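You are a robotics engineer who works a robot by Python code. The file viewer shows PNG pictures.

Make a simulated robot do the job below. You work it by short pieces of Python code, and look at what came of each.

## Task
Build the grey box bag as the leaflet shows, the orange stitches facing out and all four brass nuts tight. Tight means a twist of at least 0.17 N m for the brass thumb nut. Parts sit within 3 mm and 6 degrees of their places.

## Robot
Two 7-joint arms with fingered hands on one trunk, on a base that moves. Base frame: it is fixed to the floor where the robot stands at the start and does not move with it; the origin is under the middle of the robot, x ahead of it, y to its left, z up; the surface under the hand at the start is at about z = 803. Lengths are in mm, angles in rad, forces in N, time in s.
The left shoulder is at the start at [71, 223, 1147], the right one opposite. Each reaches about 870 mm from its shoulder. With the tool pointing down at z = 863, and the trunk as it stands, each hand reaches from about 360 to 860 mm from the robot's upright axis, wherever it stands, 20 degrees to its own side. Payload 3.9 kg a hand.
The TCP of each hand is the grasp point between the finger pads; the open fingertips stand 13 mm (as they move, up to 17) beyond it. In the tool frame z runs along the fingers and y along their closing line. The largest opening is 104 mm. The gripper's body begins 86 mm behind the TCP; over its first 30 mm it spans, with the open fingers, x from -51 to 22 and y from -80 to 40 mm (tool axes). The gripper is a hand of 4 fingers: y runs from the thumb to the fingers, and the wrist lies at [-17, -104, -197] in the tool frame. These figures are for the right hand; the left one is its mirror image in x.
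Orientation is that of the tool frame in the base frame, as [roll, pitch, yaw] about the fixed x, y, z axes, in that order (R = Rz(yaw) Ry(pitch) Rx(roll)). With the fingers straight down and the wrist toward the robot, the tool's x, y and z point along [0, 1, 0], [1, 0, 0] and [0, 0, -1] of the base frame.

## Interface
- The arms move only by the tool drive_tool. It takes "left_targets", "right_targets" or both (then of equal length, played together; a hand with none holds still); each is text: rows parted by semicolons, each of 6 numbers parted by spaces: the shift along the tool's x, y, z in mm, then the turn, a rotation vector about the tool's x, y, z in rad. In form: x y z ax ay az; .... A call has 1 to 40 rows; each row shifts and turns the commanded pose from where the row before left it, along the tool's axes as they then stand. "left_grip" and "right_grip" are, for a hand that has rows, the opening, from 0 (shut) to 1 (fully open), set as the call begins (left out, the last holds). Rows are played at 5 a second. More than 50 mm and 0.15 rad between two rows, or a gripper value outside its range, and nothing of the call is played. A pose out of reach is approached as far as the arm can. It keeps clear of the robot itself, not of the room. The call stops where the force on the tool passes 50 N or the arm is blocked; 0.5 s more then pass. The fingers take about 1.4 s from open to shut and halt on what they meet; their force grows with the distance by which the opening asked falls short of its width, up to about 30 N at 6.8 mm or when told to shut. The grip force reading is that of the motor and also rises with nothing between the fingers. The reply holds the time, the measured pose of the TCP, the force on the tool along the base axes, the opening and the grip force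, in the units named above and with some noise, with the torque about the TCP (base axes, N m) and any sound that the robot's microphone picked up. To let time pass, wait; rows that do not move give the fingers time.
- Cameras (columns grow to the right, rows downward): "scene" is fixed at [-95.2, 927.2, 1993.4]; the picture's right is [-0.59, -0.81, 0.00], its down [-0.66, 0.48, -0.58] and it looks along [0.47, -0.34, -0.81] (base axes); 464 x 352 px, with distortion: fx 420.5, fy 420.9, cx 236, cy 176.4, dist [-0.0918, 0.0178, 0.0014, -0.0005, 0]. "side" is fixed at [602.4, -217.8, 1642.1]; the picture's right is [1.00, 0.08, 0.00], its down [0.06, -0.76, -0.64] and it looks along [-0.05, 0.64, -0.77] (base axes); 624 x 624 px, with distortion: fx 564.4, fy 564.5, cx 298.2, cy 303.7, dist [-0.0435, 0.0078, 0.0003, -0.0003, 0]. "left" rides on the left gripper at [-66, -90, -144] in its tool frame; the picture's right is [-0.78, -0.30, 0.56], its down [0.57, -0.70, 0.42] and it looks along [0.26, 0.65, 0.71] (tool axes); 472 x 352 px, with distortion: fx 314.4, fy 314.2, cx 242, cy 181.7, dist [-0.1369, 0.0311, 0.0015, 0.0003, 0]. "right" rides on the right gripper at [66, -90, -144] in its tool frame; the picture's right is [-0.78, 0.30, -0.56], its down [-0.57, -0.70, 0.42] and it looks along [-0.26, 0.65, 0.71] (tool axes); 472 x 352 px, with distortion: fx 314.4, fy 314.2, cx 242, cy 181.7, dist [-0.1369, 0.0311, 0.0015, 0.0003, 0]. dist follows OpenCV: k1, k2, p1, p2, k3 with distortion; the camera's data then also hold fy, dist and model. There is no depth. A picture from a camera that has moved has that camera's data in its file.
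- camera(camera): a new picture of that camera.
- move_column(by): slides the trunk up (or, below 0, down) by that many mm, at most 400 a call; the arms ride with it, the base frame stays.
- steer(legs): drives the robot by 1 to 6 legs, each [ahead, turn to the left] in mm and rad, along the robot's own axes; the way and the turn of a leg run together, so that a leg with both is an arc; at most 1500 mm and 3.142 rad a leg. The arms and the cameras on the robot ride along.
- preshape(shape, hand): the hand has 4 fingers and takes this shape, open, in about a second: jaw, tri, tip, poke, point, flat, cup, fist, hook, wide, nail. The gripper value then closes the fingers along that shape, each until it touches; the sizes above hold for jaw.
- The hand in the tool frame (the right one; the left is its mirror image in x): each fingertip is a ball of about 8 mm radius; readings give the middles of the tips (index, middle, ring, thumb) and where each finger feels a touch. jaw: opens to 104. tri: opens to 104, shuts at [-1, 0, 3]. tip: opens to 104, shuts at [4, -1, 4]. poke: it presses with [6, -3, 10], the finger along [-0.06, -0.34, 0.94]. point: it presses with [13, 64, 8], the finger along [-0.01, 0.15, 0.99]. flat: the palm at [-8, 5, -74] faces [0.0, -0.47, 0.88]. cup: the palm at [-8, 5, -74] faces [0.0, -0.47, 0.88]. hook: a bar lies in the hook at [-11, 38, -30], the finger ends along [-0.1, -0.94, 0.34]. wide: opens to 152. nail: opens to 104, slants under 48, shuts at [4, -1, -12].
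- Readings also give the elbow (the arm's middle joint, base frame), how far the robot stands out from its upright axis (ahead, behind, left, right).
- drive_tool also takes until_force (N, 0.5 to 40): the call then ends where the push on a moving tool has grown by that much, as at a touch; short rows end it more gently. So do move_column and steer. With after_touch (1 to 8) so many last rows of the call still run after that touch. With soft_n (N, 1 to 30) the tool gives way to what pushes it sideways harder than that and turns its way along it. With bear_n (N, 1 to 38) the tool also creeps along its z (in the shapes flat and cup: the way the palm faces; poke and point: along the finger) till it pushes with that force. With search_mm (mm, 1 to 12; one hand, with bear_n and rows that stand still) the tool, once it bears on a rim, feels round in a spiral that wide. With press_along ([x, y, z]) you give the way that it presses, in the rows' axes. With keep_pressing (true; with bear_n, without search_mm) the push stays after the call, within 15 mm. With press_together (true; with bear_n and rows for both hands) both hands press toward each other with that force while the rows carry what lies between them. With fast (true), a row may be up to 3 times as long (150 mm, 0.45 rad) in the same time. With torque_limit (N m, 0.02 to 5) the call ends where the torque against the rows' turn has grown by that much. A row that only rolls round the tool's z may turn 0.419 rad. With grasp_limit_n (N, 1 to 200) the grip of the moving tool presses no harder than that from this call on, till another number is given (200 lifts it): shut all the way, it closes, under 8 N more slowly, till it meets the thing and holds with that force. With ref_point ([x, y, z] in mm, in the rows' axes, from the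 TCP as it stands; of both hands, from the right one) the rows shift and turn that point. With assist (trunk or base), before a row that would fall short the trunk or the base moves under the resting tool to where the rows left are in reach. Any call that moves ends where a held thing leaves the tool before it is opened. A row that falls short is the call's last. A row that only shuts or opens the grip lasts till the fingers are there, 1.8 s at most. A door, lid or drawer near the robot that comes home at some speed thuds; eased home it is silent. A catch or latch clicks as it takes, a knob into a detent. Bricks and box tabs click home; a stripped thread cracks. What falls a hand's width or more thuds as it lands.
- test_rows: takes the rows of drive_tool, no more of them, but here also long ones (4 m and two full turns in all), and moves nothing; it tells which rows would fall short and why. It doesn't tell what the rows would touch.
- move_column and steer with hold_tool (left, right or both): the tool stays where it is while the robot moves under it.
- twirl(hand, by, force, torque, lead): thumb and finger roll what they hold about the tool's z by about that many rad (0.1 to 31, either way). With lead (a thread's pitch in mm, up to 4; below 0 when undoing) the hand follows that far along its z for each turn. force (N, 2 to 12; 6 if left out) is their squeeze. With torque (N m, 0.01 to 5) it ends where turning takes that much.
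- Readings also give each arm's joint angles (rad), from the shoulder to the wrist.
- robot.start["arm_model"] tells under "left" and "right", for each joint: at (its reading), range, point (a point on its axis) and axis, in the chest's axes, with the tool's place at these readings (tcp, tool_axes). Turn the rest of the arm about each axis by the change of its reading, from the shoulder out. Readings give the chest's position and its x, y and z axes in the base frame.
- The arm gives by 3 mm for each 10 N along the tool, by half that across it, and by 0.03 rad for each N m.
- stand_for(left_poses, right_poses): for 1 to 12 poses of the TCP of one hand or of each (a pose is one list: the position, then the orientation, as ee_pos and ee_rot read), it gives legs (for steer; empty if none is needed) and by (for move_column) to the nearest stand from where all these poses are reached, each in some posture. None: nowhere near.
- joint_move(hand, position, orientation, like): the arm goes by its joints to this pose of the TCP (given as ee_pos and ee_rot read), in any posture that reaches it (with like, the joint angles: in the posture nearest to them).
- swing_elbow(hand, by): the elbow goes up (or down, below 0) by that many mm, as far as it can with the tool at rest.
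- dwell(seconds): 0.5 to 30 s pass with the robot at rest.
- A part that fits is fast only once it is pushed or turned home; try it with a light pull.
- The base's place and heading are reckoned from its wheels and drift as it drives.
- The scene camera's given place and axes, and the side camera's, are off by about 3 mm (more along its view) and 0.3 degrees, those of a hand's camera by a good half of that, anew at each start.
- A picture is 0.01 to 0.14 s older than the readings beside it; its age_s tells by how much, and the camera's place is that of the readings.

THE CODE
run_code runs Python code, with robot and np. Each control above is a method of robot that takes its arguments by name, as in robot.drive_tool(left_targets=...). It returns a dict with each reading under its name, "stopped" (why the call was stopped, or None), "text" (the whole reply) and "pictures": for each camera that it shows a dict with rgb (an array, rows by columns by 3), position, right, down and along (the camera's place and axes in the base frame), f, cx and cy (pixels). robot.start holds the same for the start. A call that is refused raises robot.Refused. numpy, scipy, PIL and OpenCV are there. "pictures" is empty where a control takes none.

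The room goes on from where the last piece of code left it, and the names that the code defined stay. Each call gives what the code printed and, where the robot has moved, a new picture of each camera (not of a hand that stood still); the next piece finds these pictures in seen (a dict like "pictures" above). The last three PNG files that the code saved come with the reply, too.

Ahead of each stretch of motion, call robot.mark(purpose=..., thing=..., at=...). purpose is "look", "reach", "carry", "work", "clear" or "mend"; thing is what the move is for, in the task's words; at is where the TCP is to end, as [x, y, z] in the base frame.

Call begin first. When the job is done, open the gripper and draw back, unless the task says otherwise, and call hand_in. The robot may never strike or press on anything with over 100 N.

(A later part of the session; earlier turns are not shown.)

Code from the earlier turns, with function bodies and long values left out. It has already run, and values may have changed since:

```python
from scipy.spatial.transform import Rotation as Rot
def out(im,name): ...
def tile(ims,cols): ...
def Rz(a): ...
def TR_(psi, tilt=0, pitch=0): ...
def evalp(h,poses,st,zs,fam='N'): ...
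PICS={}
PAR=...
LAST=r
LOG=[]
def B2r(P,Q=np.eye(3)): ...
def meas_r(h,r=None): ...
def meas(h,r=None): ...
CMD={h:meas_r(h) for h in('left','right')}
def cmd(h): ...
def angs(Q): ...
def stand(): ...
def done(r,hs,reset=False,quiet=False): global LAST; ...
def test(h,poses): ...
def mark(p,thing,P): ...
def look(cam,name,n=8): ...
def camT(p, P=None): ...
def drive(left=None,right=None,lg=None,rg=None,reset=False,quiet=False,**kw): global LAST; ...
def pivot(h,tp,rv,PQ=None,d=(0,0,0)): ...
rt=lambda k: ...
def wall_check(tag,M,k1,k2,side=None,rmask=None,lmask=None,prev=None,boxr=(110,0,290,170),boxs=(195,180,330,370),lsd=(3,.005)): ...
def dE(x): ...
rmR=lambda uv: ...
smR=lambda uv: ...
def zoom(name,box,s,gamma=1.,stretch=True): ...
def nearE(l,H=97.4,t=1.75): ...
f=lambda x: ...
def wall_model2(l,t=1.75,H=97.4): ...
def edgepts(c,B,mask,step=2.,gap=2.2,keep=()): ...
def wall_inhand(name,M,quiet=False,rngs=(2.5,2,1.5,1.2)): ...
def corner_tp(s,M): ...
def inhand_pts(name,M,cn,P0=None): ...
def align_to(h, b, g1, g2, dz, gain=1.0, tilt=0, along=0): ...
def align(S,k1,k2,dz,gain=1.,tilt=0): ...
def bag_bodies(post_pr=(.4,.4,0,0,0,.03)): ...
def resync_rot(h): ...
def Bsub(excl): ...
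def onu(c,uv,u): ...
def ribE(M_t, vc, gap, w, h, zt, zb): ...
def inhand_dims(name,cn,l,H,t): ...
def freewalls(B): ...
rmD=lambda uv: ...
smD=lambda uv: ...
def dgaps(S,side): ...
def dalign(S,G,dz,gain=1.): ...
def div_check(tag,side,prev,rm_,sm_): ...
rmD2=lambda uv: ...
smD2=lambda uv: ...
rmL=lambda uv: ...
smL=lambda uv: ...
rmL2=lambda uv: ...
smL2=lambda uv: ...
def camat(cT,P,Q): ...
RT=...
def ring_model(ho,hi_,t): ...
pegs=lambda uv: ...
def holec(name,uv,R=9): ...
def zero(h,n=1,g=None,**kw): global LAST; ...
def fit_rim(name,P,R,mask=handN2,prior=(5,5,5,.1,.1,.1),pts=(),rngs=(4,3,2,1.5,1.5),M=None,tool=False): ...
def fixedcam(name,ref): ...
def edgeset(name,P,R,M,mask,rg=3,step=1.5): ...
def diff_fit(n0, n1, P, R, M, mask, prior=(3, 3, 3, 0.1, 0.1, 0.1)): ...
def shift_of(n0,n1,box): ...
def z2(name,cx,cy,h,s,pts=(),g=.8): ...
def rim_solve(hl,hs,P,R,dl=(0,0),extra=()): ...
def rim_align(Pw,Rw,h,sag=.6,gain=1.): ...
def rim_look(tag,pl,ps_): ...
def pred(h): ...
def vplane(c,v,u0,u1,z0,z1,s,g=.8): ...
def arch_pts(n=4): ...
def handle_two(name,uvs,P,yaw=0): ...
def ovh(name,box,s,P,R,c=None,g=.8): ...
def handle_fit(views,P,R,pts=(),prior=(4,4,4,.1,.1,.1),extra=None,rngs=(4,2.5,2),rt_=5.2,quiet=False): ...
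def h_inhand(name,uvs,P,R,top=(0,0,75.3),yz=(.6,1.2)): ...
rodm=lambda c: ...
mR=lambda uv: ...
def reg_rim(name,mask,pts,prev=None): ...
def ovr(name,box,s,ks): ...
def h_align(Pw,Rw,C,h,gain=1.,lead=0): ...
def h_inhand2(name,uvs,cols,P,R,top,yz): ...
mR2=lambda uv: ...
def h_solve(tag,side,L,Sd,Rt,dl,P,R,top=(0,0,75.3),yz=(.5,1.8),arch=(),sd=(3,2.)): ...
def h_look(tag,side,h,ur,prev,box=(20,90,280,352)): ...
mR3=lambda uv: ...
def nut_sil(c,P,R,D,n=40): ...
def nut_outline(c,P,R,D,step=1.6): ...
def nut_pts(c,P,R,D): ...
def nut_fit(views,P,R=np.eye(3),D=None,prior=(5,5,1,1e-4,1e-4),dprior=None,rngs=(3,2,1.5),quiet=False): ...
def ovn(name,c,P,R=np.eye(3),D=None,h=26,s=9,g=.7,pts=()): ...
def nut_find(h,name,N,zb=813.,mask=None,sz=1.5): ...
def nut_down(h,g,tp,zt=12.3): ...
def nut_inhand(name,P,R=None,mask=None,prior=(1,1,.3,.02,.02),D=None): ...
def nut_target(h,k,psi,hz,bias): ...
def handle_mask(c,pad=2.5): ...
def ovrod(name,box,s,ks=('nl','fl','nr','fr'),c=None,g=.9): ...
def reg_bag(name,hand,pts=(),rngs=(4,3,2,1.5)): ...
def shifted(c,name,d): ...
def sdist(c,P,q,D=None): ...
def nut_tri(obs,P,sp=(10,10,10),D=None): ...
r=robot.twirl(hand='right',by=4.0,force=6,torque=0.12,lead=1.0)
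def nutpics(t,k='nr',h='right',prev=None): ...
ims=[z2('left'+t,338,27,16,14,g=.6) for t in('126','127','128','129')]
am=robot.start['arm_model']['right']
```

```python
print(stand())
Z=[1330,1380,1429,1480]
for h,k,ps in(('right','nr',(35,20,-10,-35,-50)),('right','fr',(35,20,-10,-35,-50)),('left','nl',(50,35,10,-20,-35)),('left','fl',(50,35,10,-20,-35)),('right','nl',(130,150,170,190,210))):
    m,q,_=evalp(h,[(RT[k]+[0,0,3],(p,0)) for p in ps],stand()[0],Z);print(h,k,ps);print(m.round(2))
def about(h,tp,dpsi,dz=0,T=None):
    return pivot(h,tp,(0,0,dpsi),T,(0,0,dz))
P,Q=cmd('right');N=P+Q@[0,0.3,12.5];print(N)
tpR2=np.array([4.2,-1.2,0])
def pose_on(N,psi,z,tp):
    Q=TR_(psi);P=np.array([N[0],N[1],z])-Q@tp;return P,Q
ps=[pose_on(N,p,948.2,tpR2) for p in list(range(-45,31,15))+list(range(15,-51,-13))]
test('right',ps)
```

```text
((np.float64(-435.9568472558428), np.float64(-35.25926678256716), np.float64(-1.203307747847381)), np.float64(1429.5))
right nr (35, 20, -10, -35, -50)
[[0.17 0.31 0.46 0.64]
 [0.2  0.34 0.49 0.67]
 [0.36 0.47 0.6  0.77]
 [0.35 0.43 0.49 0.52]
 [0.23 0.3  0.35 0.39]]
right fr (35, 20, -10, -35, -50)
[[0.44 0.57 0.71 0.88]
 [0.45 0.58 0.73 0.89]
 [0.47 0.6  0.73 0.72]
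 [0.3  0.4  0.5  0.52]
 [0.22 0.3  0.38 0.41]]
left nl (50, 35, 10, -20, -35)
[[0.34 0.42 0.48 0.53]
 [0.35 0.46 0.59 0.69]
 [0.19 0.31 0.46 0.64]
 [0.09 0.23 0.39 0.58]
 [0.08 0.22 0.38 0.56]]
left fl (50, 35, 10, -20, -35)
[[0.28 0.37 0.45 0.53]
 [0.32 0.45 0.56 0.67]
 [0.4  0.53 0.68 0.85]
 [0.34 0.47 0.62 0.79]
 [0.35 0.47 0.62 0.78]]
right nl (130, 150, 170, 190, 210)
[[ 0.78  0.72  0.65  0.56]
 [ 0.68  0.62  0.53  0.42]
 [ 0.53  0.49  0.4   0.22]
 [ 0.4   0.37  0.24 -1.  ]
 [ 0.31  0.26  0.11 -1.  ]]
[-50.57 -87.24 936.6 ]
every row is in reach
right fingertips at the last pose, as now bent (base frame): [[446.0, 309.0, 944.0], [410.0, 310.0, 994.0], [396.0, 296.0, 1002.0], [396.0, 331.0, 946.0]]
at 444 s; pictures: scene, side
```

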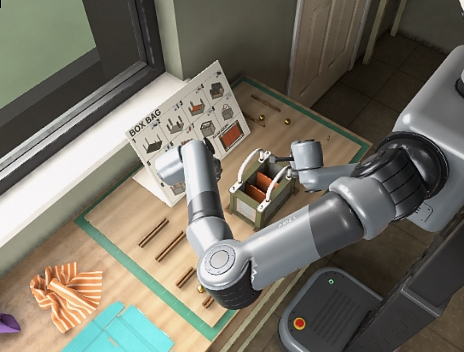

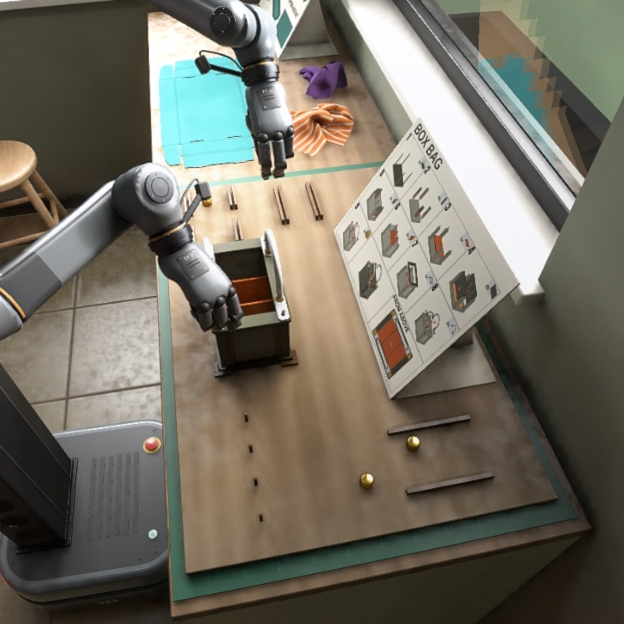

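```python
NA={'nr':np.array([-51.1,-87.5])};TP={'right':np.array([4.2,-1.2,0]),'left':np.array([-4.2,-1.2,0])}
def arc(h,N,p0,p1,z0,z1,n,start=None):
    # poses turning about the nut's axis, eased; any offset of the start pose fades out
    w=np.minimum(1,np.minimum((np.arange(n)+1)/1.8,(n-np.arange(n))/2.2));s=np.cumsum(w)/w.sum()
    P0,Q0=start or cmd(h);Pa,Qa=pose_on(N,p0,z0,TP[h]);dP=P0-Pa;dR=Rot.from_matrix(Q0@Qa.T).as_rotvec();o=[]
    for t in s:
        P,Q=pose_on(N,p0+(p1-p0)*t,z0+(z1-z0)*t,TP[h]);f=max(0,1-t*1.5)
        o.append((P+dP*f,Rot.from_rotvec(dR*f).as_matrix()@Q))
    return o
ps=arc('right',NA['nr'],angs(cmd('right')[1])[0],25,948.2,947.8,13)
mark('work','brass nut',ps[-1][0])
r=drive(right=ps,rg=.28,until_force=3)
look('right','right130');look('side','side130');look('left','left130')
g130=nut_inhand('right130',(4,-1,12.4),prior=(3,3,.7,.01,.01),mask=lambda uv:uv[:,1]<255)
out(tile([ovn('right130',camT(PICS['right130']),*g130,h=70,s=5),z2('left130',335,50,50,7)],2),'a.png')
```

```text
R t 447.2 P [-50.2 -90.  948.9] ang [25.14 -0.69  0.09] dP [-2.   0.8  1.1] dR [-0.66 -0.21  0.14] F [ 0.4 -0.6  0. ] M [-0.01 -0.04 -0.01] w 28.6 g 0.1 
   q [0.065, 0.696, -1.091, 2.032, -0.127, -0.965, 0.873] elb [-341. -425. 1196.] tips [[9.2, 21.1, 3.6], [-11.3, -4.4, -46.2], [-29.4, -7.1, -53.8], [0.0, -23.1, 3.2]]
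   >> right joints allow a turn about the tool's z of: [1.571, -5.236]
nut [ 3.36 -0.14 12.36] tilt [-0.09 -0.14] D [10.45 10.    9.1  14.7 ] med [np.float64(0.24)] sd [0.27 0.44 0.61 0.56 0.55]
at 447 s; pictures: scene, right, side, a.png
```

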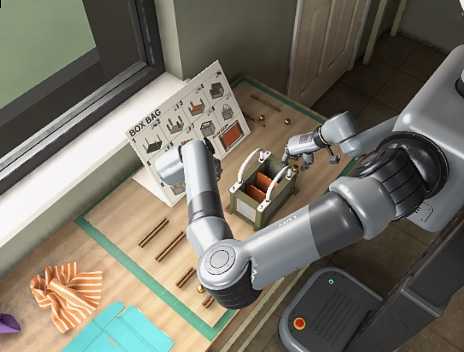

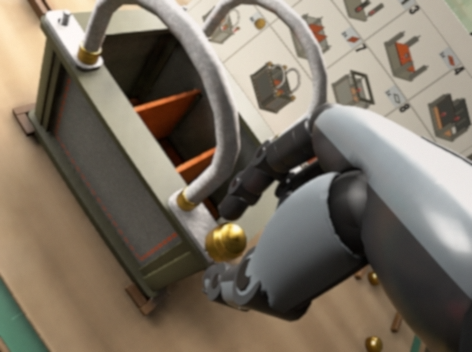

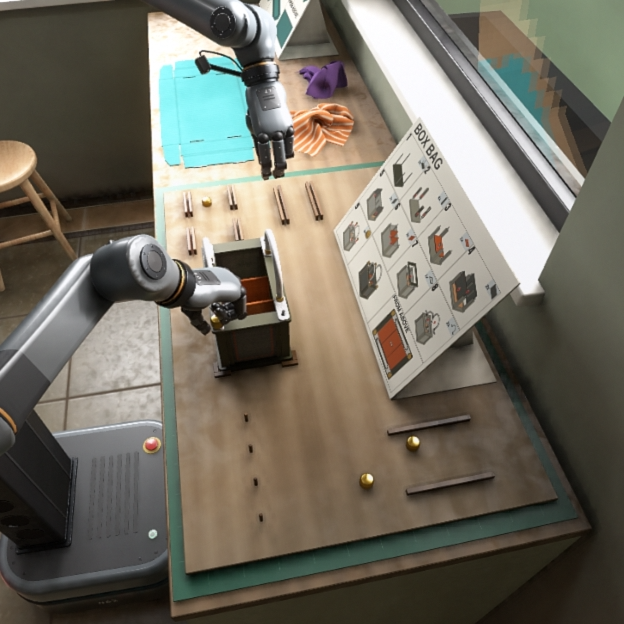

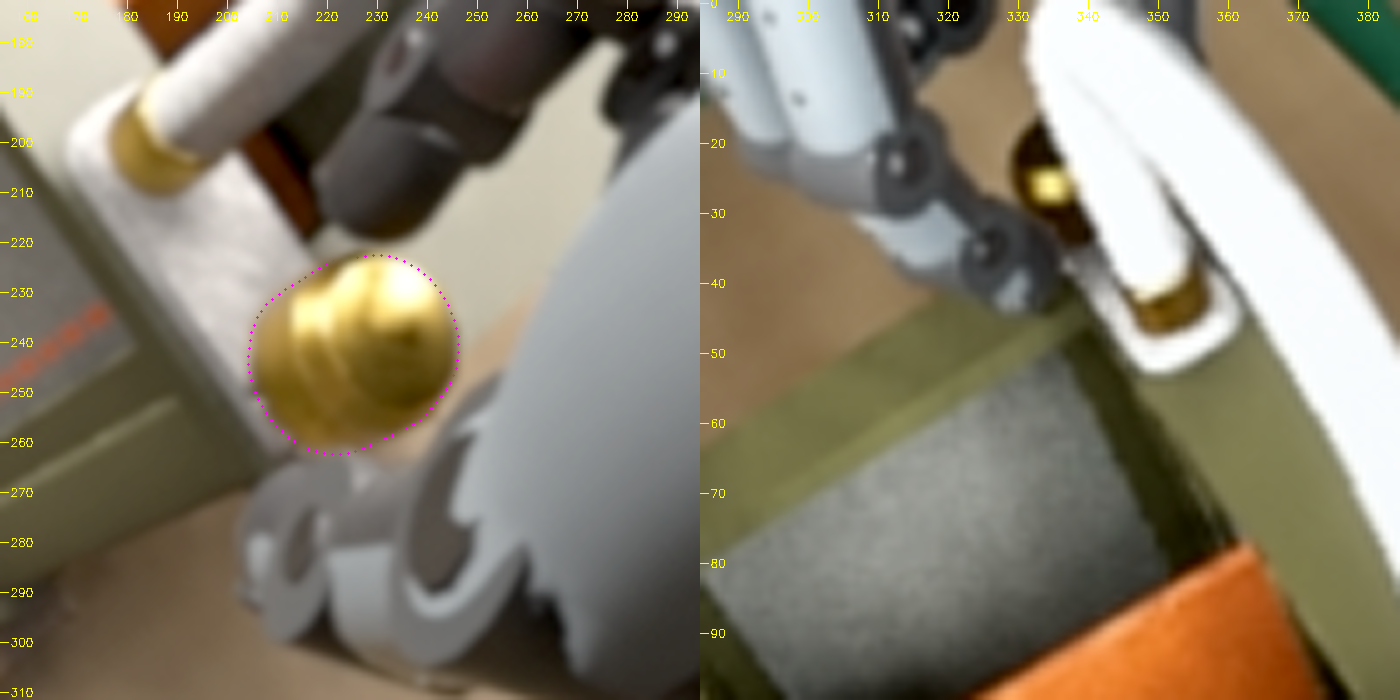

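```python
def roll(h,deg,g=None,d=(0,0,0),vmax=.25,steps=None,quiet=False,**kw):
    # turn about the nut's axis; deg>0 = clockwise from above (tightening); g: grip set in a first still row; d: small shift (tool axes) in the first turning row
    global LAST
    a=np.radians(deg)
    if steps is None:
        n=int(np.ceil(abs(a)/vmax+1));w=np.ones(n);w[0]=w[-1]=.5;steps=a*w/w.sum()
    rows=[[0]*6] if g is not None else []
    for i,s in enumerate(steps):rows.append(list(d if i==0 else (0,0,0))+[0,0,s])
    arg={h+'_targets':'; '.join('%.3f %.3f %.3f %.5f %.5f %.5f'%tuple(x) for x in rows)}
    if g is not None:arg[h+'_grip']=float(g)
    P,Q=cmd(h);r=robot.drive_tool(**arg,ref_point=[float(x) for x in TP[h]],**kw);LAST=r;LOG.append(r)
    Q2=Q@Rz(sum(steps));CMD[h]=B2r(P+Q@(TP[h]+d)-Q2@TP[h],Q2)
    if r['stopped']:CMD[h]=meas_r(h,r)
    if not quiet:brief(h,r)
    return r
def twist(h,r):
    P,Q=meas_r(h,r);F=np.array(r[h+'_contact_force']);M=np.array(r[h+'_moment']);return (M-np.cross(Q@TP[h]/1000,F))[2]
def brief(h,r):
    P,Q=meas(h,r);Rb=Rz(PAR['G1'][2])
    print(r['time'],'axis',(P+Q@TP[h]).round(1),'ang',angs(Q).round(1),'F',(np.array(r[h+'_contact_force'])@Rb).round(1),'Mz %.2f twist %.2f'%(r[h+'_moment'][2],twist(h,r)),'w',r[h+'_width'],'g',r[h+'_grasp_force'],'tips',r[h+'_fingertips'][0],r[h+'_fingertips'][3],r.get(h+'_touch'),r['stopped'] or '',[l for l in r['text'].split('\n') if 'sound' in l or 'heard' in l or 'micro' in l])
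r=roll('right',70,g=0,d=(0,0,.2),grasp_limit_n=8,torque_limit=.1)
print(r['text'][-500:])
```

```text
449.9 axis [-51.8 -86.6 947.3] ang [-45.   -0.4  -0.2] F [ 1.4  0.1 -0.7] Mz -0.03 twist -0.02 w 18.8 g 5.7 tips [8.4, 15.2, 4.0] [-0.3, -16.2, 2.4] [[7.1, 11.0, 2.6], None, None, [1.8, -9.9, 0.7]]  []
ght_touch: [[7.1, 11.0, 2.6], -, -, [1.8, -9.9, 0.7]]
right_joint angles: [-0.106, 0.113, -0.962, 1.712, -0.663, -1.644, 1.677]
right_elbow: [149.1, 57.3, 1141.3]
right joints allow a turn about the tool's z of: [0.349, -6.283]
trunk travel left (down, up): [-883.0, 57.0]
robot x, y, heading: [36.6, 264.5, 0.252]
stands out: [556.0, 243.0, 545.0, 296.0]
chest position: [36.9, 267.7, 1430.1]
chest axes: [[0.9689, 0.2476, -0.0002], [-0.2476, 0.9689, -0.0001], [0.0002, 0.0001, 1.0]]
stops so far: 1
at 450 s; pictures: scene, right, side
```

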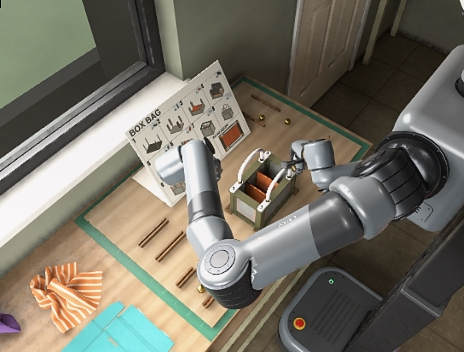

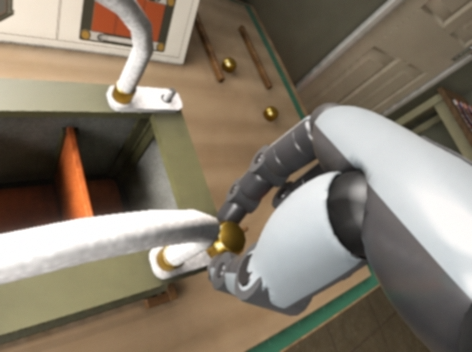

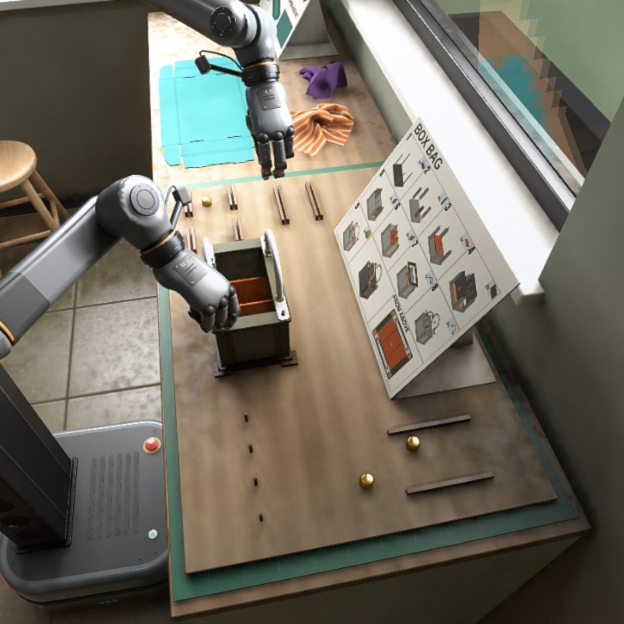

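```python
def rundown(h,n,hi,lo,zmin,dz=.18,lim=8,tl=.1,gopen=.27):
    for i in range(n):
        psi=angs(cmd(h)[1])[0];psi=lo+((psi-lo+180)%360-180)
        if psi<hi-20:
            r=roll(h,-(hi-psi),g=gopen,vmax=.3,quiet=True);psi=hi
            if r['stopped']:brief(h,r);return 'back stop'
            zz=meas(h,r)[0][2]
        else:zz=meas(h)[0][2]
        r=roll(h,psi-lo,g=0,d=(0,0,dz if zz>zmin else 0),grasp_limit_n=lim,torque_limit=tl)
        if r['stopped'] or twist(h,r)>.065:return 'torque'
        if np.linalg.norm(r[h+'_contact_force'])>6:return 'force'
    return 'more'
print(rundown('right',6,30,-45,947.5))
look('right','right131');look('side','side131');look('left','left131')
print(shift_of('left99','left131',(330,215,375,255))[0],shift_of('left99','left131',(425,170,462,212))[0])
out(tile([z2('left'+t,338,27,16,14,g=.6) for t in('127','129','131')],3),'a.png')
```

```text
454.9 axis [-50.7 -86.8 947.6] ang [-45.    0.   -0.1] F [ 1.6 -0.1  0. ] Mz 0.01 twist 0.02 w 19.3 g 3.2 tips [7.9, 14.9, 3.9] [0.9, -17.9, 1.8] [[5.6, 11.6, 3.5], None, None, [2.0, -10.2, 2.9]]  []
460.3 axis [-50.9 -87.6 947.2] ang [-45.1  -0.4  -0.2] F [-0.8 -0.1  1. ] Mz 0.02 twist 0.02 w 16.4 g 8.2 tips [8.6, 14.5, 3.6] [-1.1, -17.6, 3.1] [[6.9, 9.1, 4.0], None, None, [0.0, -10.9, 1.2]]  []
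465.9 axis [-53.5 -87.1 948.1] ang [-45.4  -0.1  -0.4] F [ 3.6  0.  -0.2] Mz 0.02 twist 0.03 w 16.0 g 7.7 tips [8.2, 14.7, 3.7] [0.0, -17.1, 1.3] [[5.7, 9.9, 4.6], None, None, [1.6, -11.7, 1.3]]  []
471.3 axis [-51.8 -86.6 947.2] ang [-45.2  -0.2  -0.4] F [ 0.4 -0.9  0.1] Mz 0.03 twist 0.03 w 17.4 g 3.4 tips [7.9, 15.3, 3.6] [0.4, -19.0, 2.8] [[7.6, 8.9, 4.1], None, None, [1.4, -11.0, 1.2]]  []
476.6 axis [-51.5 -87.1 948.4] ang [-45.1  -0.5  -0.1] F [0.1 0.2 1.3] Mz 0.04 twist 0.04 w 16.4 g 8.1 tips [7.7, 13.9, 3.8] [-1.3, -17.7, 3.1] [[4.5, 10.6, 4.9], None, None, [1.4, -11.7, 1.4]]  []
482.0 axis [-51.6 -88.2 945.4] ang [-45.3  -0.1  -0.2] F [ 0.6 -1.2  0.2] Mz 0.04 twist 0.04 w 16.6 g 8.0 tips [8.3, 14.0, 4.4] [-0.9, -17.1, 3.2] [[6.7, 9.2, 4.5], None, None, [1.0, -10.4, 1.0]]  []
more
[ 0.01 -1.19] [-0.19 -0.94]
at 482 s; pictures: scene, side, a.png
```

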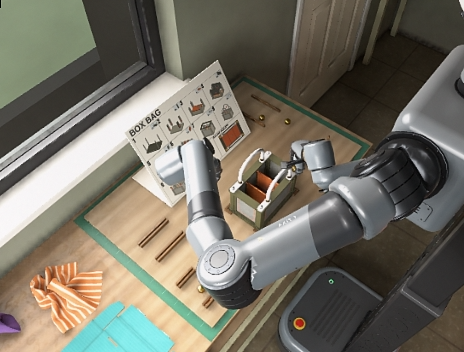

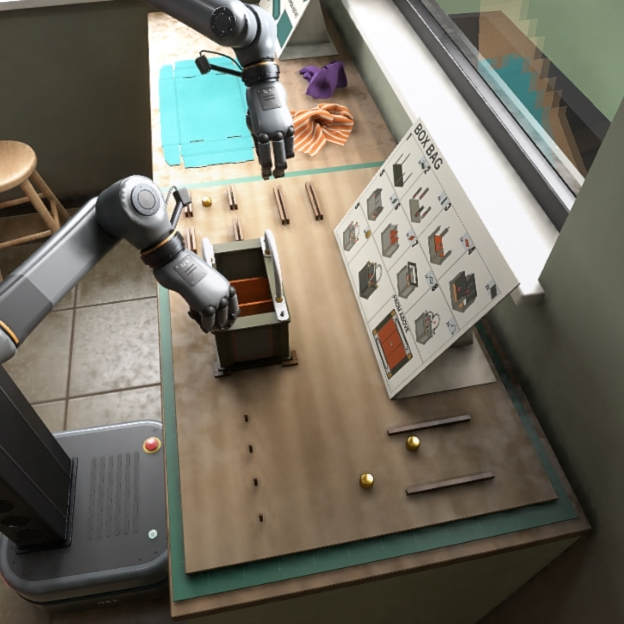

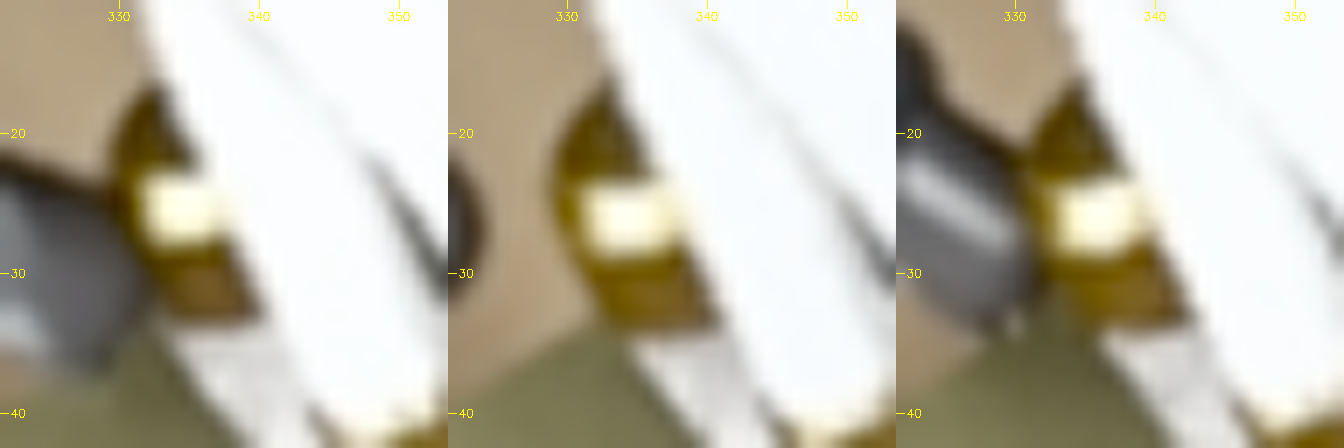

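```python
BX={'bg1':(330,215,375,255),'bg2':(425,170,462,212),'nr collar':(342,32,364,54),'fr collar':(260,82,284,104),'nl foot':(388,98,436,148),'fl foot':(288,150,324,202),'board L':(150,150,230,230)}
for t in('127','129','130','131'):
    print(t,{k:shift_of('left126','left'+t,b)[0].round(1).tolist() for k,b in BX.items() if k!='board L'})
BS={'base FR':(275,345,300,370),'fr foot':(270,292,294,324),'fl':(256,226,276,260),'base NR':(210,358,235,380),'wall':(232,325,280,365),'bg':(370,380,420,440)}
for t in('129','131'):
    print(t,{k:shift_of('side126','side'+t,b)[0].round(2).tolist() for k,b in BS.items()})
out(zoom('left131',(230,0,472,260),5,.8),'b.png')
```

```text
127 {'bg1': [0.0, -0.4000000059604645], 'bg2': [-0.20000000298023224, -0.4000000059604645], 'nr collar': [-0.20000000298023224, -0.30000001192092896], 'fr collar': [-0.10000000149011612, -0.30000001192092896], 'nl foot': [-0.10000000149011612, -0.6000000238418579], 'fl foot': [0.10000000149011612, -0.5]}
129 {'bg1': [0.10000000149011612, -0.5], 'bg2': [-0.30000001192092896, -0.5], 'nr collar': [0.0, -0.30000001192092896], 'fr collar': [-0.8999999761581421, 0.30000001192092896], 'nl foot': [-0.699999988079071, -0.4000000059604645], 'fl foot': [-0.20000000298023224, -0.5]}
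130 {'bg1': [0.20000000298023224, -0.4000000059604645], 'bg2': [-0.10000000149011612, -0.4000000059604645], 'nr collar': [0.20000000298023224, -0.30000001192092896], 'fr collar': [-0.800000011920929, 0.4000000059604645], 'nl foot': [-0.5, -0.30000001192092896], 'fl foot': [-0.10000000149011612, -0.4000000059604645]}
131 {'bg1': [0.30000001192092896, -1.100000023841858], 'bg2': [0.10000000149011612, -0.800000011920929], 'nr collar': [1.2000000476837158, -1.2999999523162842], 'fr collar': [-0.10000000149011612, -0.8999999761581421], 'nl foot': [-0.20000000298023224, -0.8999999761581421], 'fl foot': [0.10000000149011612, -1.600000023841858]}
129 {'base FR': [0.46000000834465027, 0.029999999329447746], 'fr foot': [0.9399999976158142, 0.05000000074505806], 'fl': [0.27000001072883606, 0.029999999329447746], 'base NR': [0.3700000047683716, 0.1599999964237213], 'wall': [1.8300000429153442, 0.33000001311302185], 'bg': [-0.009999999776482582, 0.009999999776482582]}
131 {'base FR': [-0.019999999552965164, 0.23999999463558197], 'fr foot': [0.27000001072883606, 0.5099999904632568], 'fl': [0.1899999976158142, 0.4399999976158142], 'base NR': [-0.3199999928474426, 0.2800000011920929], 'wall': [-0.36000001430511475, 0.7400000095367432], 'bg': [-0.029999999329447746, 0.029999999329447746]}
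at 482 s; pictures: b.png
```

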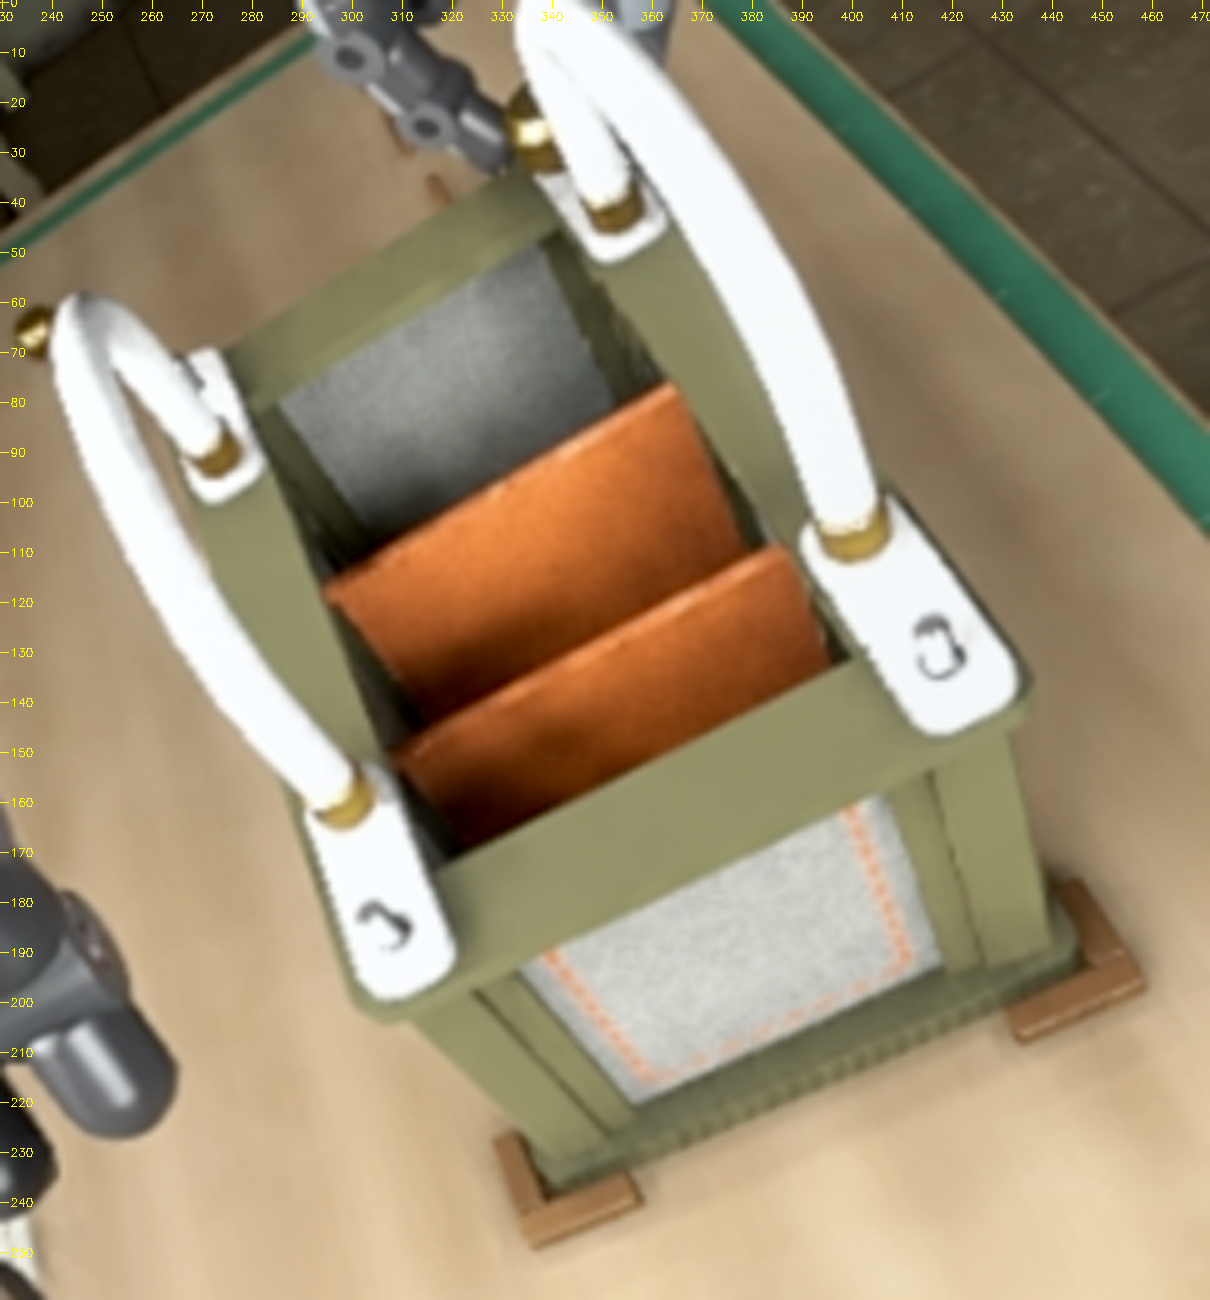

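```python
print(rundown('right',8,30,-45,947.3))
look('right','right132');look('side','side132');look('left','left132')
print({k:shift_of('left126','left132',b)[0].round(1).tolist() for k,b in BX.items() if k!='board L'})
out(tile([z2('left'+t,338,27,16,14,g=.6) for t in('127','131','132')],3),'a.png')
```

```text
487.2 axis [-51.3 -87.3 946.6] ang [-45.3  -0.2  -0.6] F [ 1.5 -0.1  0.3] Mz 0.01 twist 0.02 w 14.2 g 7.4 tips [7.5, 13.9, 3.9] [-1.1, -17.6, 2.6] [[6.1, 8.5, 4.0], None, None, [0.7, -10.6, 1.6]]  []
493.0 axis [-52.2 -88.1 947.2] ang [-45.2  -0.2  -0.2] F [-1.2 -0.8  0.4] Mz 0.03 twist 0.03 w 14.4 g 8.5 tips [8.5, 13.8, 4.0] [-0.2, -18.0, 3.0] [[6.7, 8.6, 4.4], None, None, [0.8, -11.9, 1.3]]  []
499.2 axis [-51.  -87.4 946. ] ang [-45.4  -0.2  -0.4] F [ 3.8 -0.  -0.8] Mz 0.02 twist 0.03 w 14.3 g 7.9 tips [7.7, 14.1, 5.1] [0.3, -16.8, 2.6] [[5.5, 8.9, 3.7], None, None, [0.8, -10.9, 1.0]]  []
505.4 axis [-51.3 -88.5 946.3] ang [-45.3  -0.5  -0. ] F [ 0.7 -1.  -1.8] Mz 0.00 twist 0.00 w 18.0 g 7.7 tips [8.1, 14.2, 4.0] [-1.2, -17.6, 1.6] [[6.6, 8.5, 3.4], None, None, [1.1, -11.8, 2.1]]  []
511.7 axis [-52.7 -86.8 946.7] ang [-45.2  -0.3  -0.3] F [-0.2  0.1 -0.2] Mz 0.02 twist 0.02 w 15.1 g 8.4 tips [7.1, 14.0, 3.4] [0.2, -16.9, 2.4] [[6.3, 8.5, 2.7], None, None, [1.4, -11.9, 2.7]]  []
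517.5 axis [-52.1 -88.5 945.7] ang [-45.   -0.3  -0.4] F [-0.8 -0.8 -2.3] Mz 0.00 twist -0.00 w 16.1 g 8.4 tips [8.0, 14.2, 3.4] [0.1, -17.3, 3.5] [[6.9, 9.1, 3.3], None, None, [0.8, -11.7, 0.8]]  []
523.5 axis [-52.  -88.4 945.8] ang [-45.7  -0.4  -0.3] F [ 2.4 -1.4  0. ] Mz 0.01 twist 0.02 w 14.0 g 7.6 tips [7.4, 13.2, 5.3] [-0.5, -18.0, 2.9] [[6.3, 8.5, 4.1], None, None, [1.6, -11.6, 0.5]]  []
528.7 axis [-51.7 -87.6 944.6] ang [-45.2   0.   -0. ] F [ 0.5 -2.7 -0.1] Mz 0.05 twist 0.06 w 16.3 g 8.0 tips [9.4, 13.8, 3.5] [-2.1, -17.5, 2.0] [[7.0, 8.8, 3.6], None, None, [0.8, -11.5, 1.0]]  []
more
{'bg1': [-0.10000000149011612, -0.699999988079071], 'bg2': [-0.30000001192092896, -0.5], 'nr collar': [0.699999988079071, -0.6000000238418579], 'fr collar': [-0.30000001192092896, -0.6000000238418579], 'nl foot': [-1.7000000476837158, -0.0], 'fl foot': [-0.30000001192092896, -1.2000000476837158]}
at 529 s; pictures: scene, side, a.png
```

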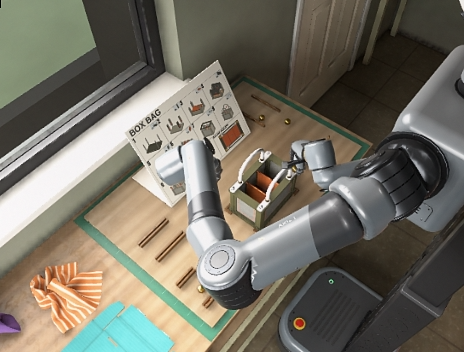

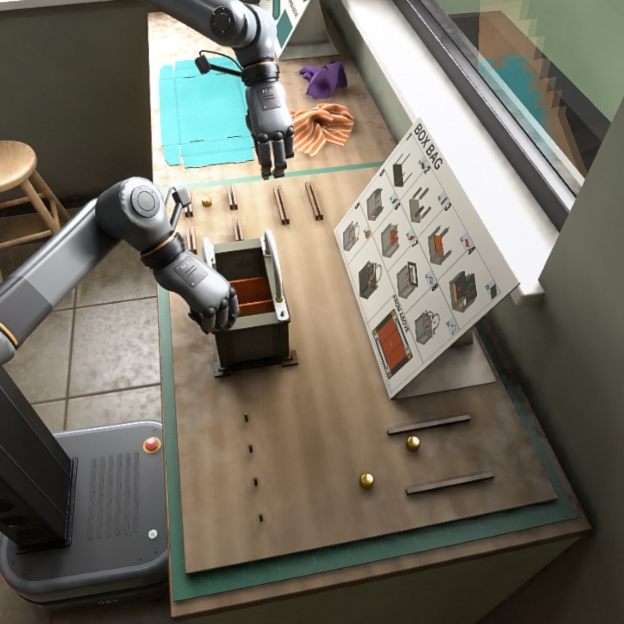

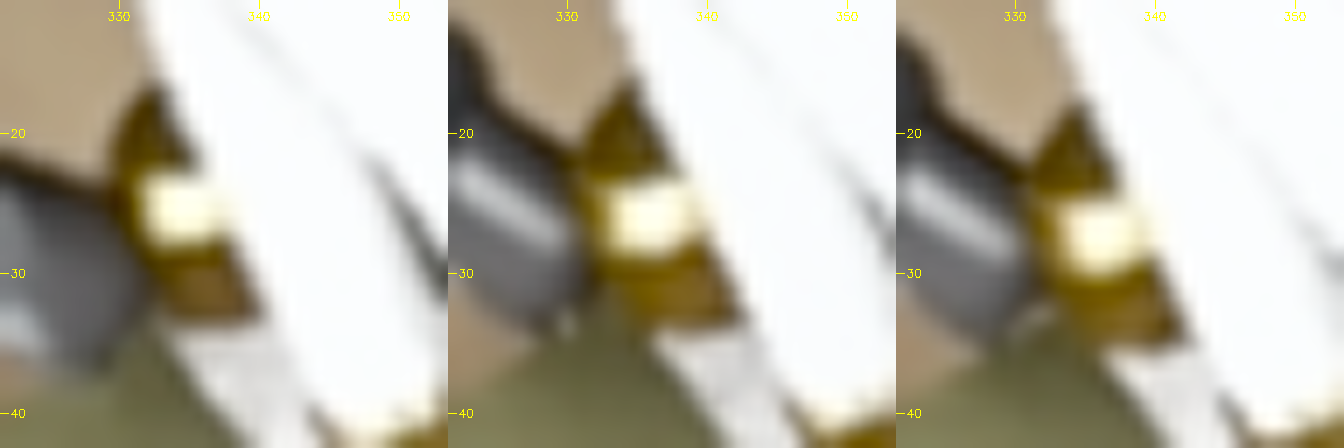

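```python
print(rundown('right',4,30,-45,947.3));print(LAST['text'][-600:])
look('right','right133');look('side','side133');look('left','left133')
print({k:shift_of('left126','left133',b)[0].round(1).tolist() for k,b in BX.items() if k!='board L'})
out(tile([z2('left'+t,338,27,16,14,g=.6) for t in('131','132','133')]+[z2('right133',220,240,45,5)],4),'a.png')
```

```text
534.1 axis [-51.  -87.7 947.1] ang [-45.2  -0.5  -0.1] F [1.8 0.4 1.2] Mz 0.00 twist 0.01 w 16.4 g 3.6 tips [7.7, 15.1, 3.8] [1.2, -19.2, 3.9] [[7.1, 7.8, 3.0], None, None, [2.3, -13.6, 1.1]]  []
539.2 axis [-52.6 -84.9 945.4] ang [-5.6  0.   0.1] F [-0.4  4.6  0. ] Mz 0.07 twist 0.07 w 14.6 g 8.0 tips [8.1, 13.8, 3.5] [0.2, -17.8, 3.3] [[4.6, 8.3, 4.4], None, None, [-0.5, -11.6, 1.4]] stopped in row 5 (right hand): the torque grew by the amount asked; the commanded pose is now the measured one []
torque
 [[4.6, 8.3, 4.4], -, -, [-0.5, -11.6, 1.4]]
right_joint angles: [-0.047, 0.461, -1.054, 1.929, -0.431, -1.269, 1.274]
right_elbow: [185.7, -32.1, 1160.1]
right joints allow a turn about the tool's z of: [1.047, -5.76]
trunk travel left (down, up): [-884.0, 56.0]
robot x, y, heading: [36.6, 264.5, 0.254]
stands out: [557.0, 243.0, 545.0, 400.0]
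chest position: [37.0, 267.9, 1430.9]
chest axes: [[0.9688, 0.248, -0.0004], [-0.248, 0.9688, -0.0004], [0.0003, 0.0005, 1.0]]
stops so far: 1
stopped in row 5 (right hand): the torque grew by the amount asked; the commanded pose is now the measured one
{'bg1': [-0.10000000149011612, -1.399999976158142], 'bg2': [-0.20000000298023224, -0.8999999761581421], 'nr collar': [0.6000000238418579, -1.0], 'fr collar': [-0.30000001192092896, -0.8999999761581421], 'nl foot': [-1.7999999523162842, -0.6000000238418579], 'fl foot': [-0.4000000059604645, -1.899999976158142]}
at 539 s; pictures: scene, right, side, a.png
```

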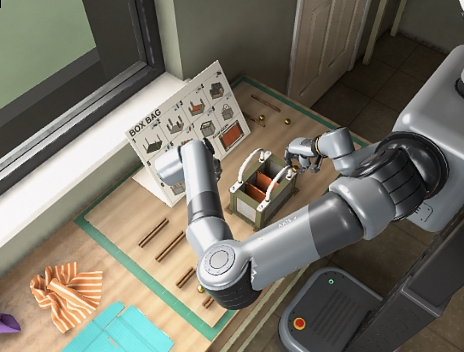

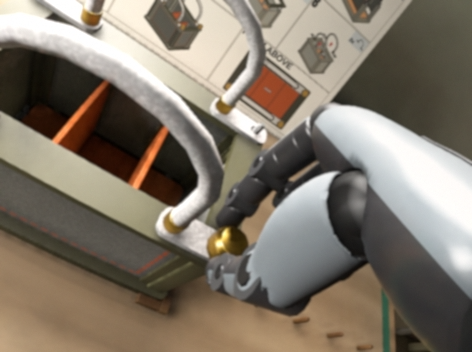

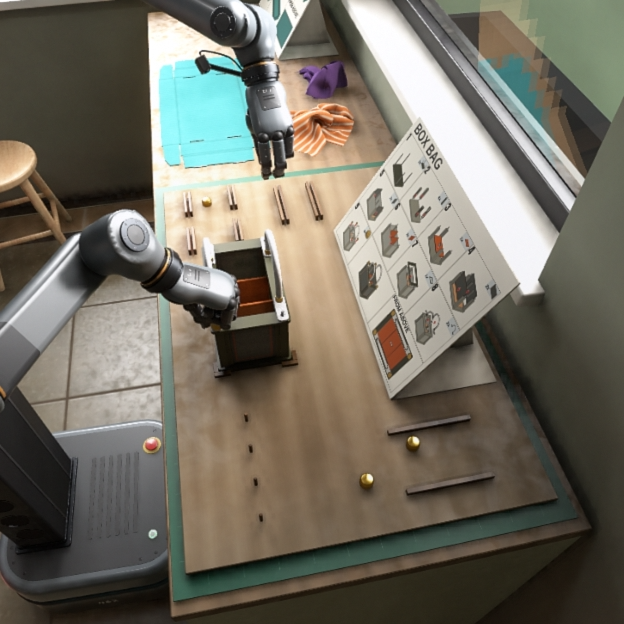

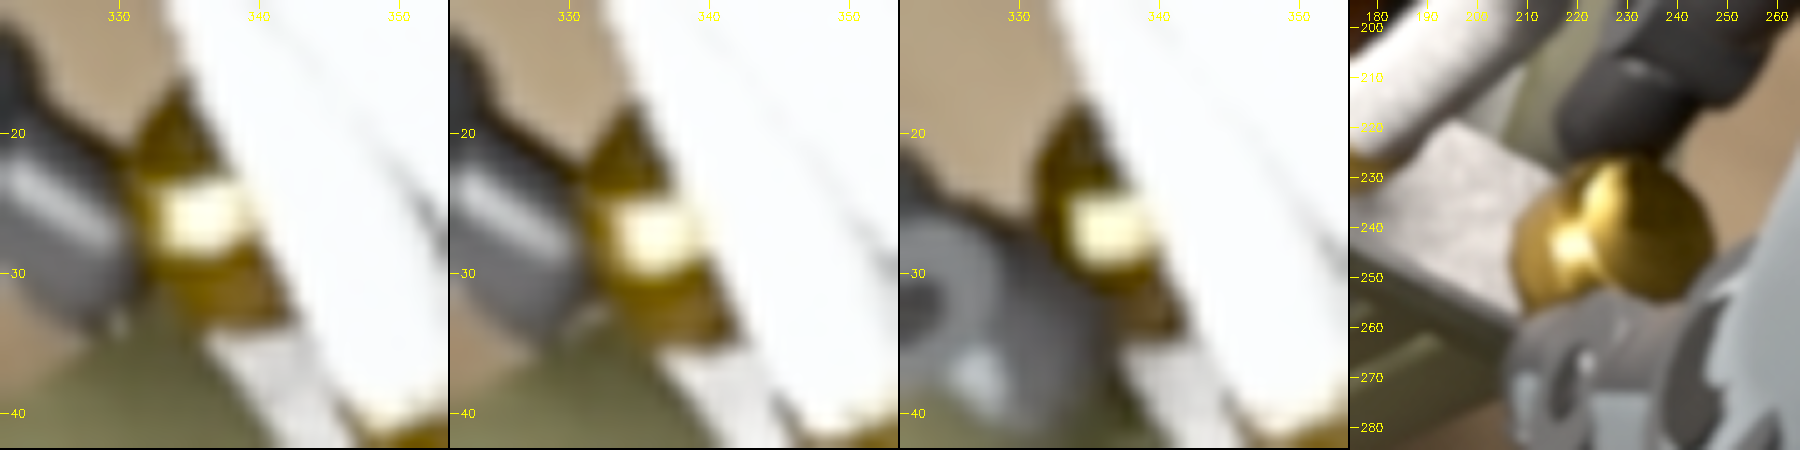

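```python
NA['nr']=np.array([-51.8,-87.6])
def regrip(h,k,psi,z,lim=24,gopen=.27):
    p0=angs(cmd(h)[1])[0];p0=psi+((p0-psi+180)%360-180);n=max(3,int(np.ceil(abs(np.radians(psi-p0))/.13+1.3)))
    r=drive(**{h:[cmd(h)]+arc(h,NA[k],p0,psi,z,z,n),h[0]+'g':gopen},quiet=True);brief(h,r)
    return r
r=regrip('right','nr',18,945.9)
r=robot.drive_tool(right_targets='0 0 0 0 0 0;0 0 0 0 0 0;0 0 0 0 0 0',right_grip=0.,grasp_limit_n=24);done(r,['right'],quiet=True);brief('right',r);print(r['right_mean force'])
look('right','right134');g=nut_inhand('right134',(4,-1,12.4),prior=(3,3,.7,.01,.01))
```

```text
542.1 axis [-50.8 -90.  946.8] ang [18.1 -0.2 -0. ] F [0.1 0.2 0.1] Mz 0.03 twist 0.03 w 29.1 g 0.1 tips [8.9, 20.8, 3.8] [-0.3, -23.3, 3.2] None  []
544.3 axis [-50.2 -89.8 946.4] ang [17.9 -0.3  0. ] F [-0.3  0.4 -0.9] Mz -0.06 twist -0.06 w 15.5 g 24.0 tips [8.2, 13.2, 2.5] [-2.3, -16.3, 2.1] [[7.7, 9.3, 3.3], None, None, [0.9, -10.7, 1.2]]  []
[-0.02, 0.37, -0.22]
nut [ 5.01 -1.13 12.51] tilt [-0.04 -0.08] D [10.45 10.    9.1  14.7 ] med [np.float64(0.11)] sd [0.25 0.41 0.6  0.57 0.55]
at 544 s; pictures: scene, right, side
```

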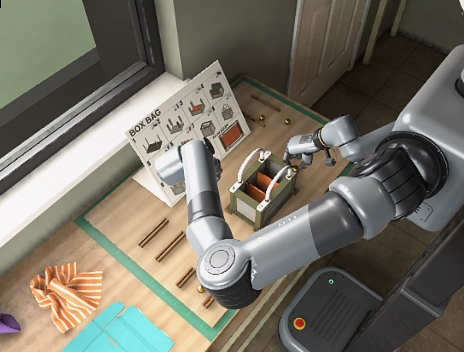

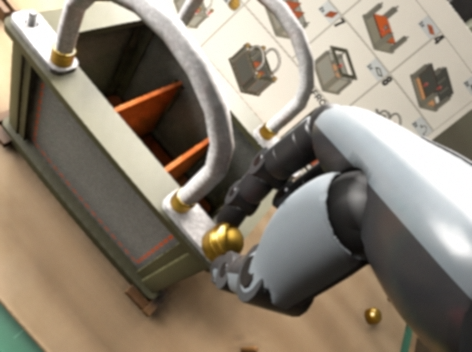

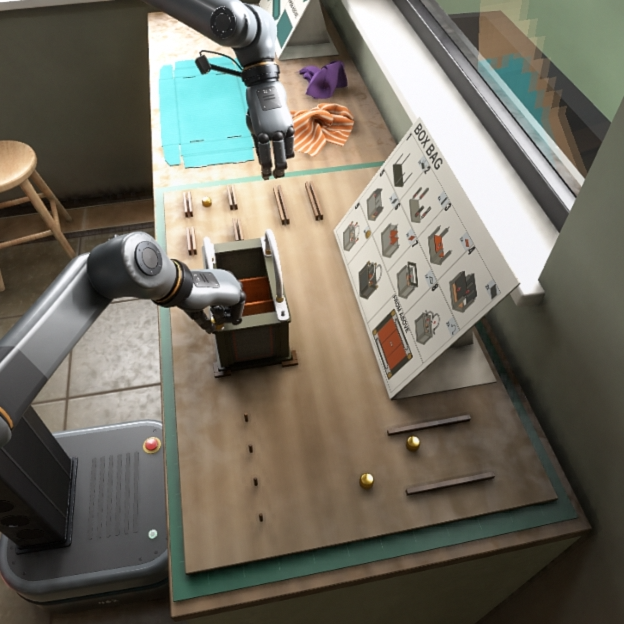

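```python
def tighten(h,lo,goal=.25,step=6,nmax=12,kf=.2):
    for i in range(nmax):
        r=LAST;P,Q=meas_r(h,r);F=np.array(r[h+'_contact_force'])@Q;d=np.clip(F*kf,-1.2,1.2);d[2]=0
        if np.hypot(F[0],F[1])<1.5:d[:]=0
        psi=angs(cmd(h)[1])[0];psi=lo+((psi-lo+180)%360-180)
        if psi-step<lo:return 'range'
        a=np.radians(step);r=roll(h,step,d=d,steps=[a])
        t=twist(h,r)
        if r['stopped']:return 'stop'
        if t>=goal:return 'tight'
        if np.linalg.norm(r[h+'_contact_force'])>9:return 'force'
    return 'more'
print(tighten('right',-45,nmax=5))
look('right','right135');look('side','side135');look('left','left135')
print({k:shift_of('left126','left135',b)[0].round(1).tolist() for k,b in BX.items() if k!='board L'})
g=nut_inhand('right135',(4,-1,12.4),prior=(3,3,.7,.01,.01))
```

```text
545.0 axis [-51.3 -87.9 946.5] ang [12.  -0.1 -0. ] F [ 0.9  2.2 -2.7] Mz 0.01 twist 0.02 w 15.2 g 23.9 tips [8.2, 13.2, 2.5] [-3.5, -14.3, 1.4] [[6.3, 9.2, 3.1], None, None, [0.1, -11.4, 1.3]]  []
545.7 axis [-50.9 -87.7 946.7] ang [ 6.   0.2 -0.3] F [ 0.   3.7 -1.4] Mz 0.08 twist 0.09 w 14.4 g 23.5 tips [8.2, 13.2, 2.5] [-3.5, -14.3, 1.4] [[5.7, 8.5, 2.9], None, None, [-1.3, -11.1, 0.9]]  []
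546.3 axis [-50.8 -87.4 946.7] ang [ 0.2  0.3 -0.1] F [ 1.4  2.5 -1. ] Mz 0.16 twist 0.17 w 14.4 g 24.5 tips [8.2, 13.2, 2.5] [-4.9, -15.0, 2.6] [[6.5, 9.0, 3.5], None, None, [-1.8, -10.6, 0.8]]  []
547.1 axis [-50.3 -87.8 947. ] ang [-5.9  0.3 -0. ] F [ 0.7  2.5 -0.8] Mz 0.17 twist 0.17 w 14.3 g 24.4 tips [8.2, 13.2, 2.5] [-3.4, -16.6, 2.4] [[5.7, 8.4, 3.4], None, None, [-1.3, -11.1, 1.1]]  []
547.9 axis [-49.2 -87.9 946.6] ang [-11.5  -0.1   0. ] F [-0.6 -0.  -0.6] Mz 0.25 twist 0.25 w 14.3 g 23.4 tips [8.2, 13.2, 2.5] [-2.4, -15.7, 2.0] [[6.2, 8.8, 3.6], None, None, [0.5, -11.4, 1.6]]  []
more
Traceback (most recent call last):
  File "code236", line 15, in <module>
    print({k:shift_of('left126','left135',b)[0].round(1).tolist() for k,b in BX.items() if k!='board L'})
             ~~~~~~~~^^^^^^^^^^^^^^^^^^^^^^^
  File "code171", line 5, in shift_of
    cc,W=cv2.findTransformECC(hp(a)[box[1]:box[3],box[0]:box[2]].copy(),hp(b)[box[1]:box[3],box[0]:box[2]].copy(),W,cv2.MOTION_TRANSLATION,(3,100,1e-6),None,1);return W[:,2],cc
         ~~~~~~~~~~~~~~~~~~~~^^^^^^^^^^^^^^^^^^^^^^^^^^^^^^^^^^^^^^^^^^^^^^^^^^^^^^^^^^^^^^^^^^^^^^^^^^^^^^^^^^^^^^^^^^^^^^^^^^^^^^^^^^^^^^^^^^^^^^^^^^^^^^^^^^
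cv2.error: OpenCV(4.12.0) /io/opencv/modules/video/src/ecc.cpp:589: error: (-7:Iterations do not converge) The algorithm stopped before its convergence. The correlation is going to be minimized. Images may be uncorrelated or non-overlapped in function 'findTransformECC'
at 548 s; pictures: scene, right, side
```

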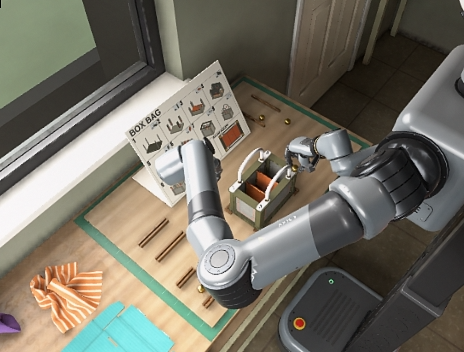

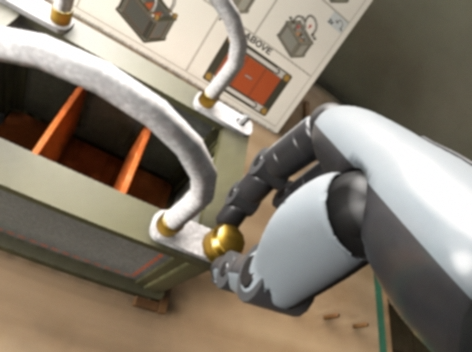

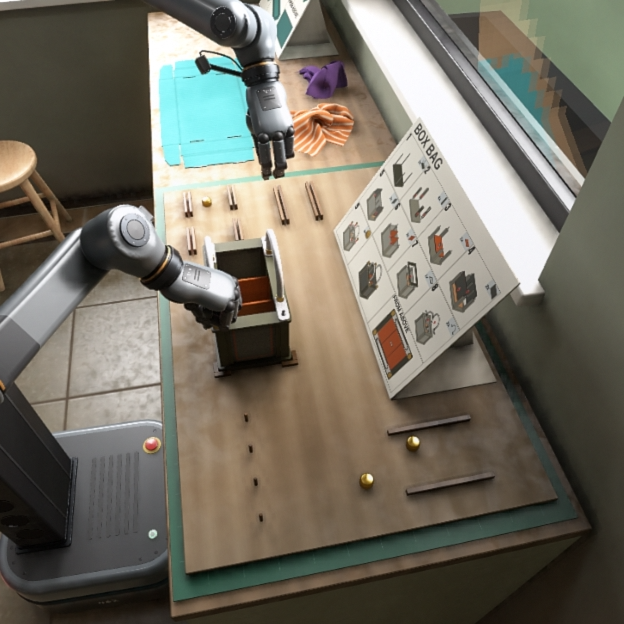

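```python
def twist_mean(h,n=3):
    ts=[]
    for i in range(n):
        r=robot.dwell(seconds=.5);done(r,[h],quiet=True);ts.append(twist(h,r))
    print('twist',np.round(ts,3),'mean %.3f'%np.mean(ts),'F',r[h+'_mean force']);return np.mean(ts)
twist_mean('right')
out(tile([zoom('left133',(230,0,472,260),4,.8),zoom('left135',(230,0,472,260),4,.8)],2),'a.png')
out(tile([zoom('side126',(190,220,310,385),6,.7),zoom('side135',(190,220,310,385),6,.7)],2),'b.png')
```

```text
twist [0.23 0.21 0.22] mean 0.220 F [-0.3, -0.24, -0.56]
at 549 s; pictures: scene, side, a.png, b.png
```

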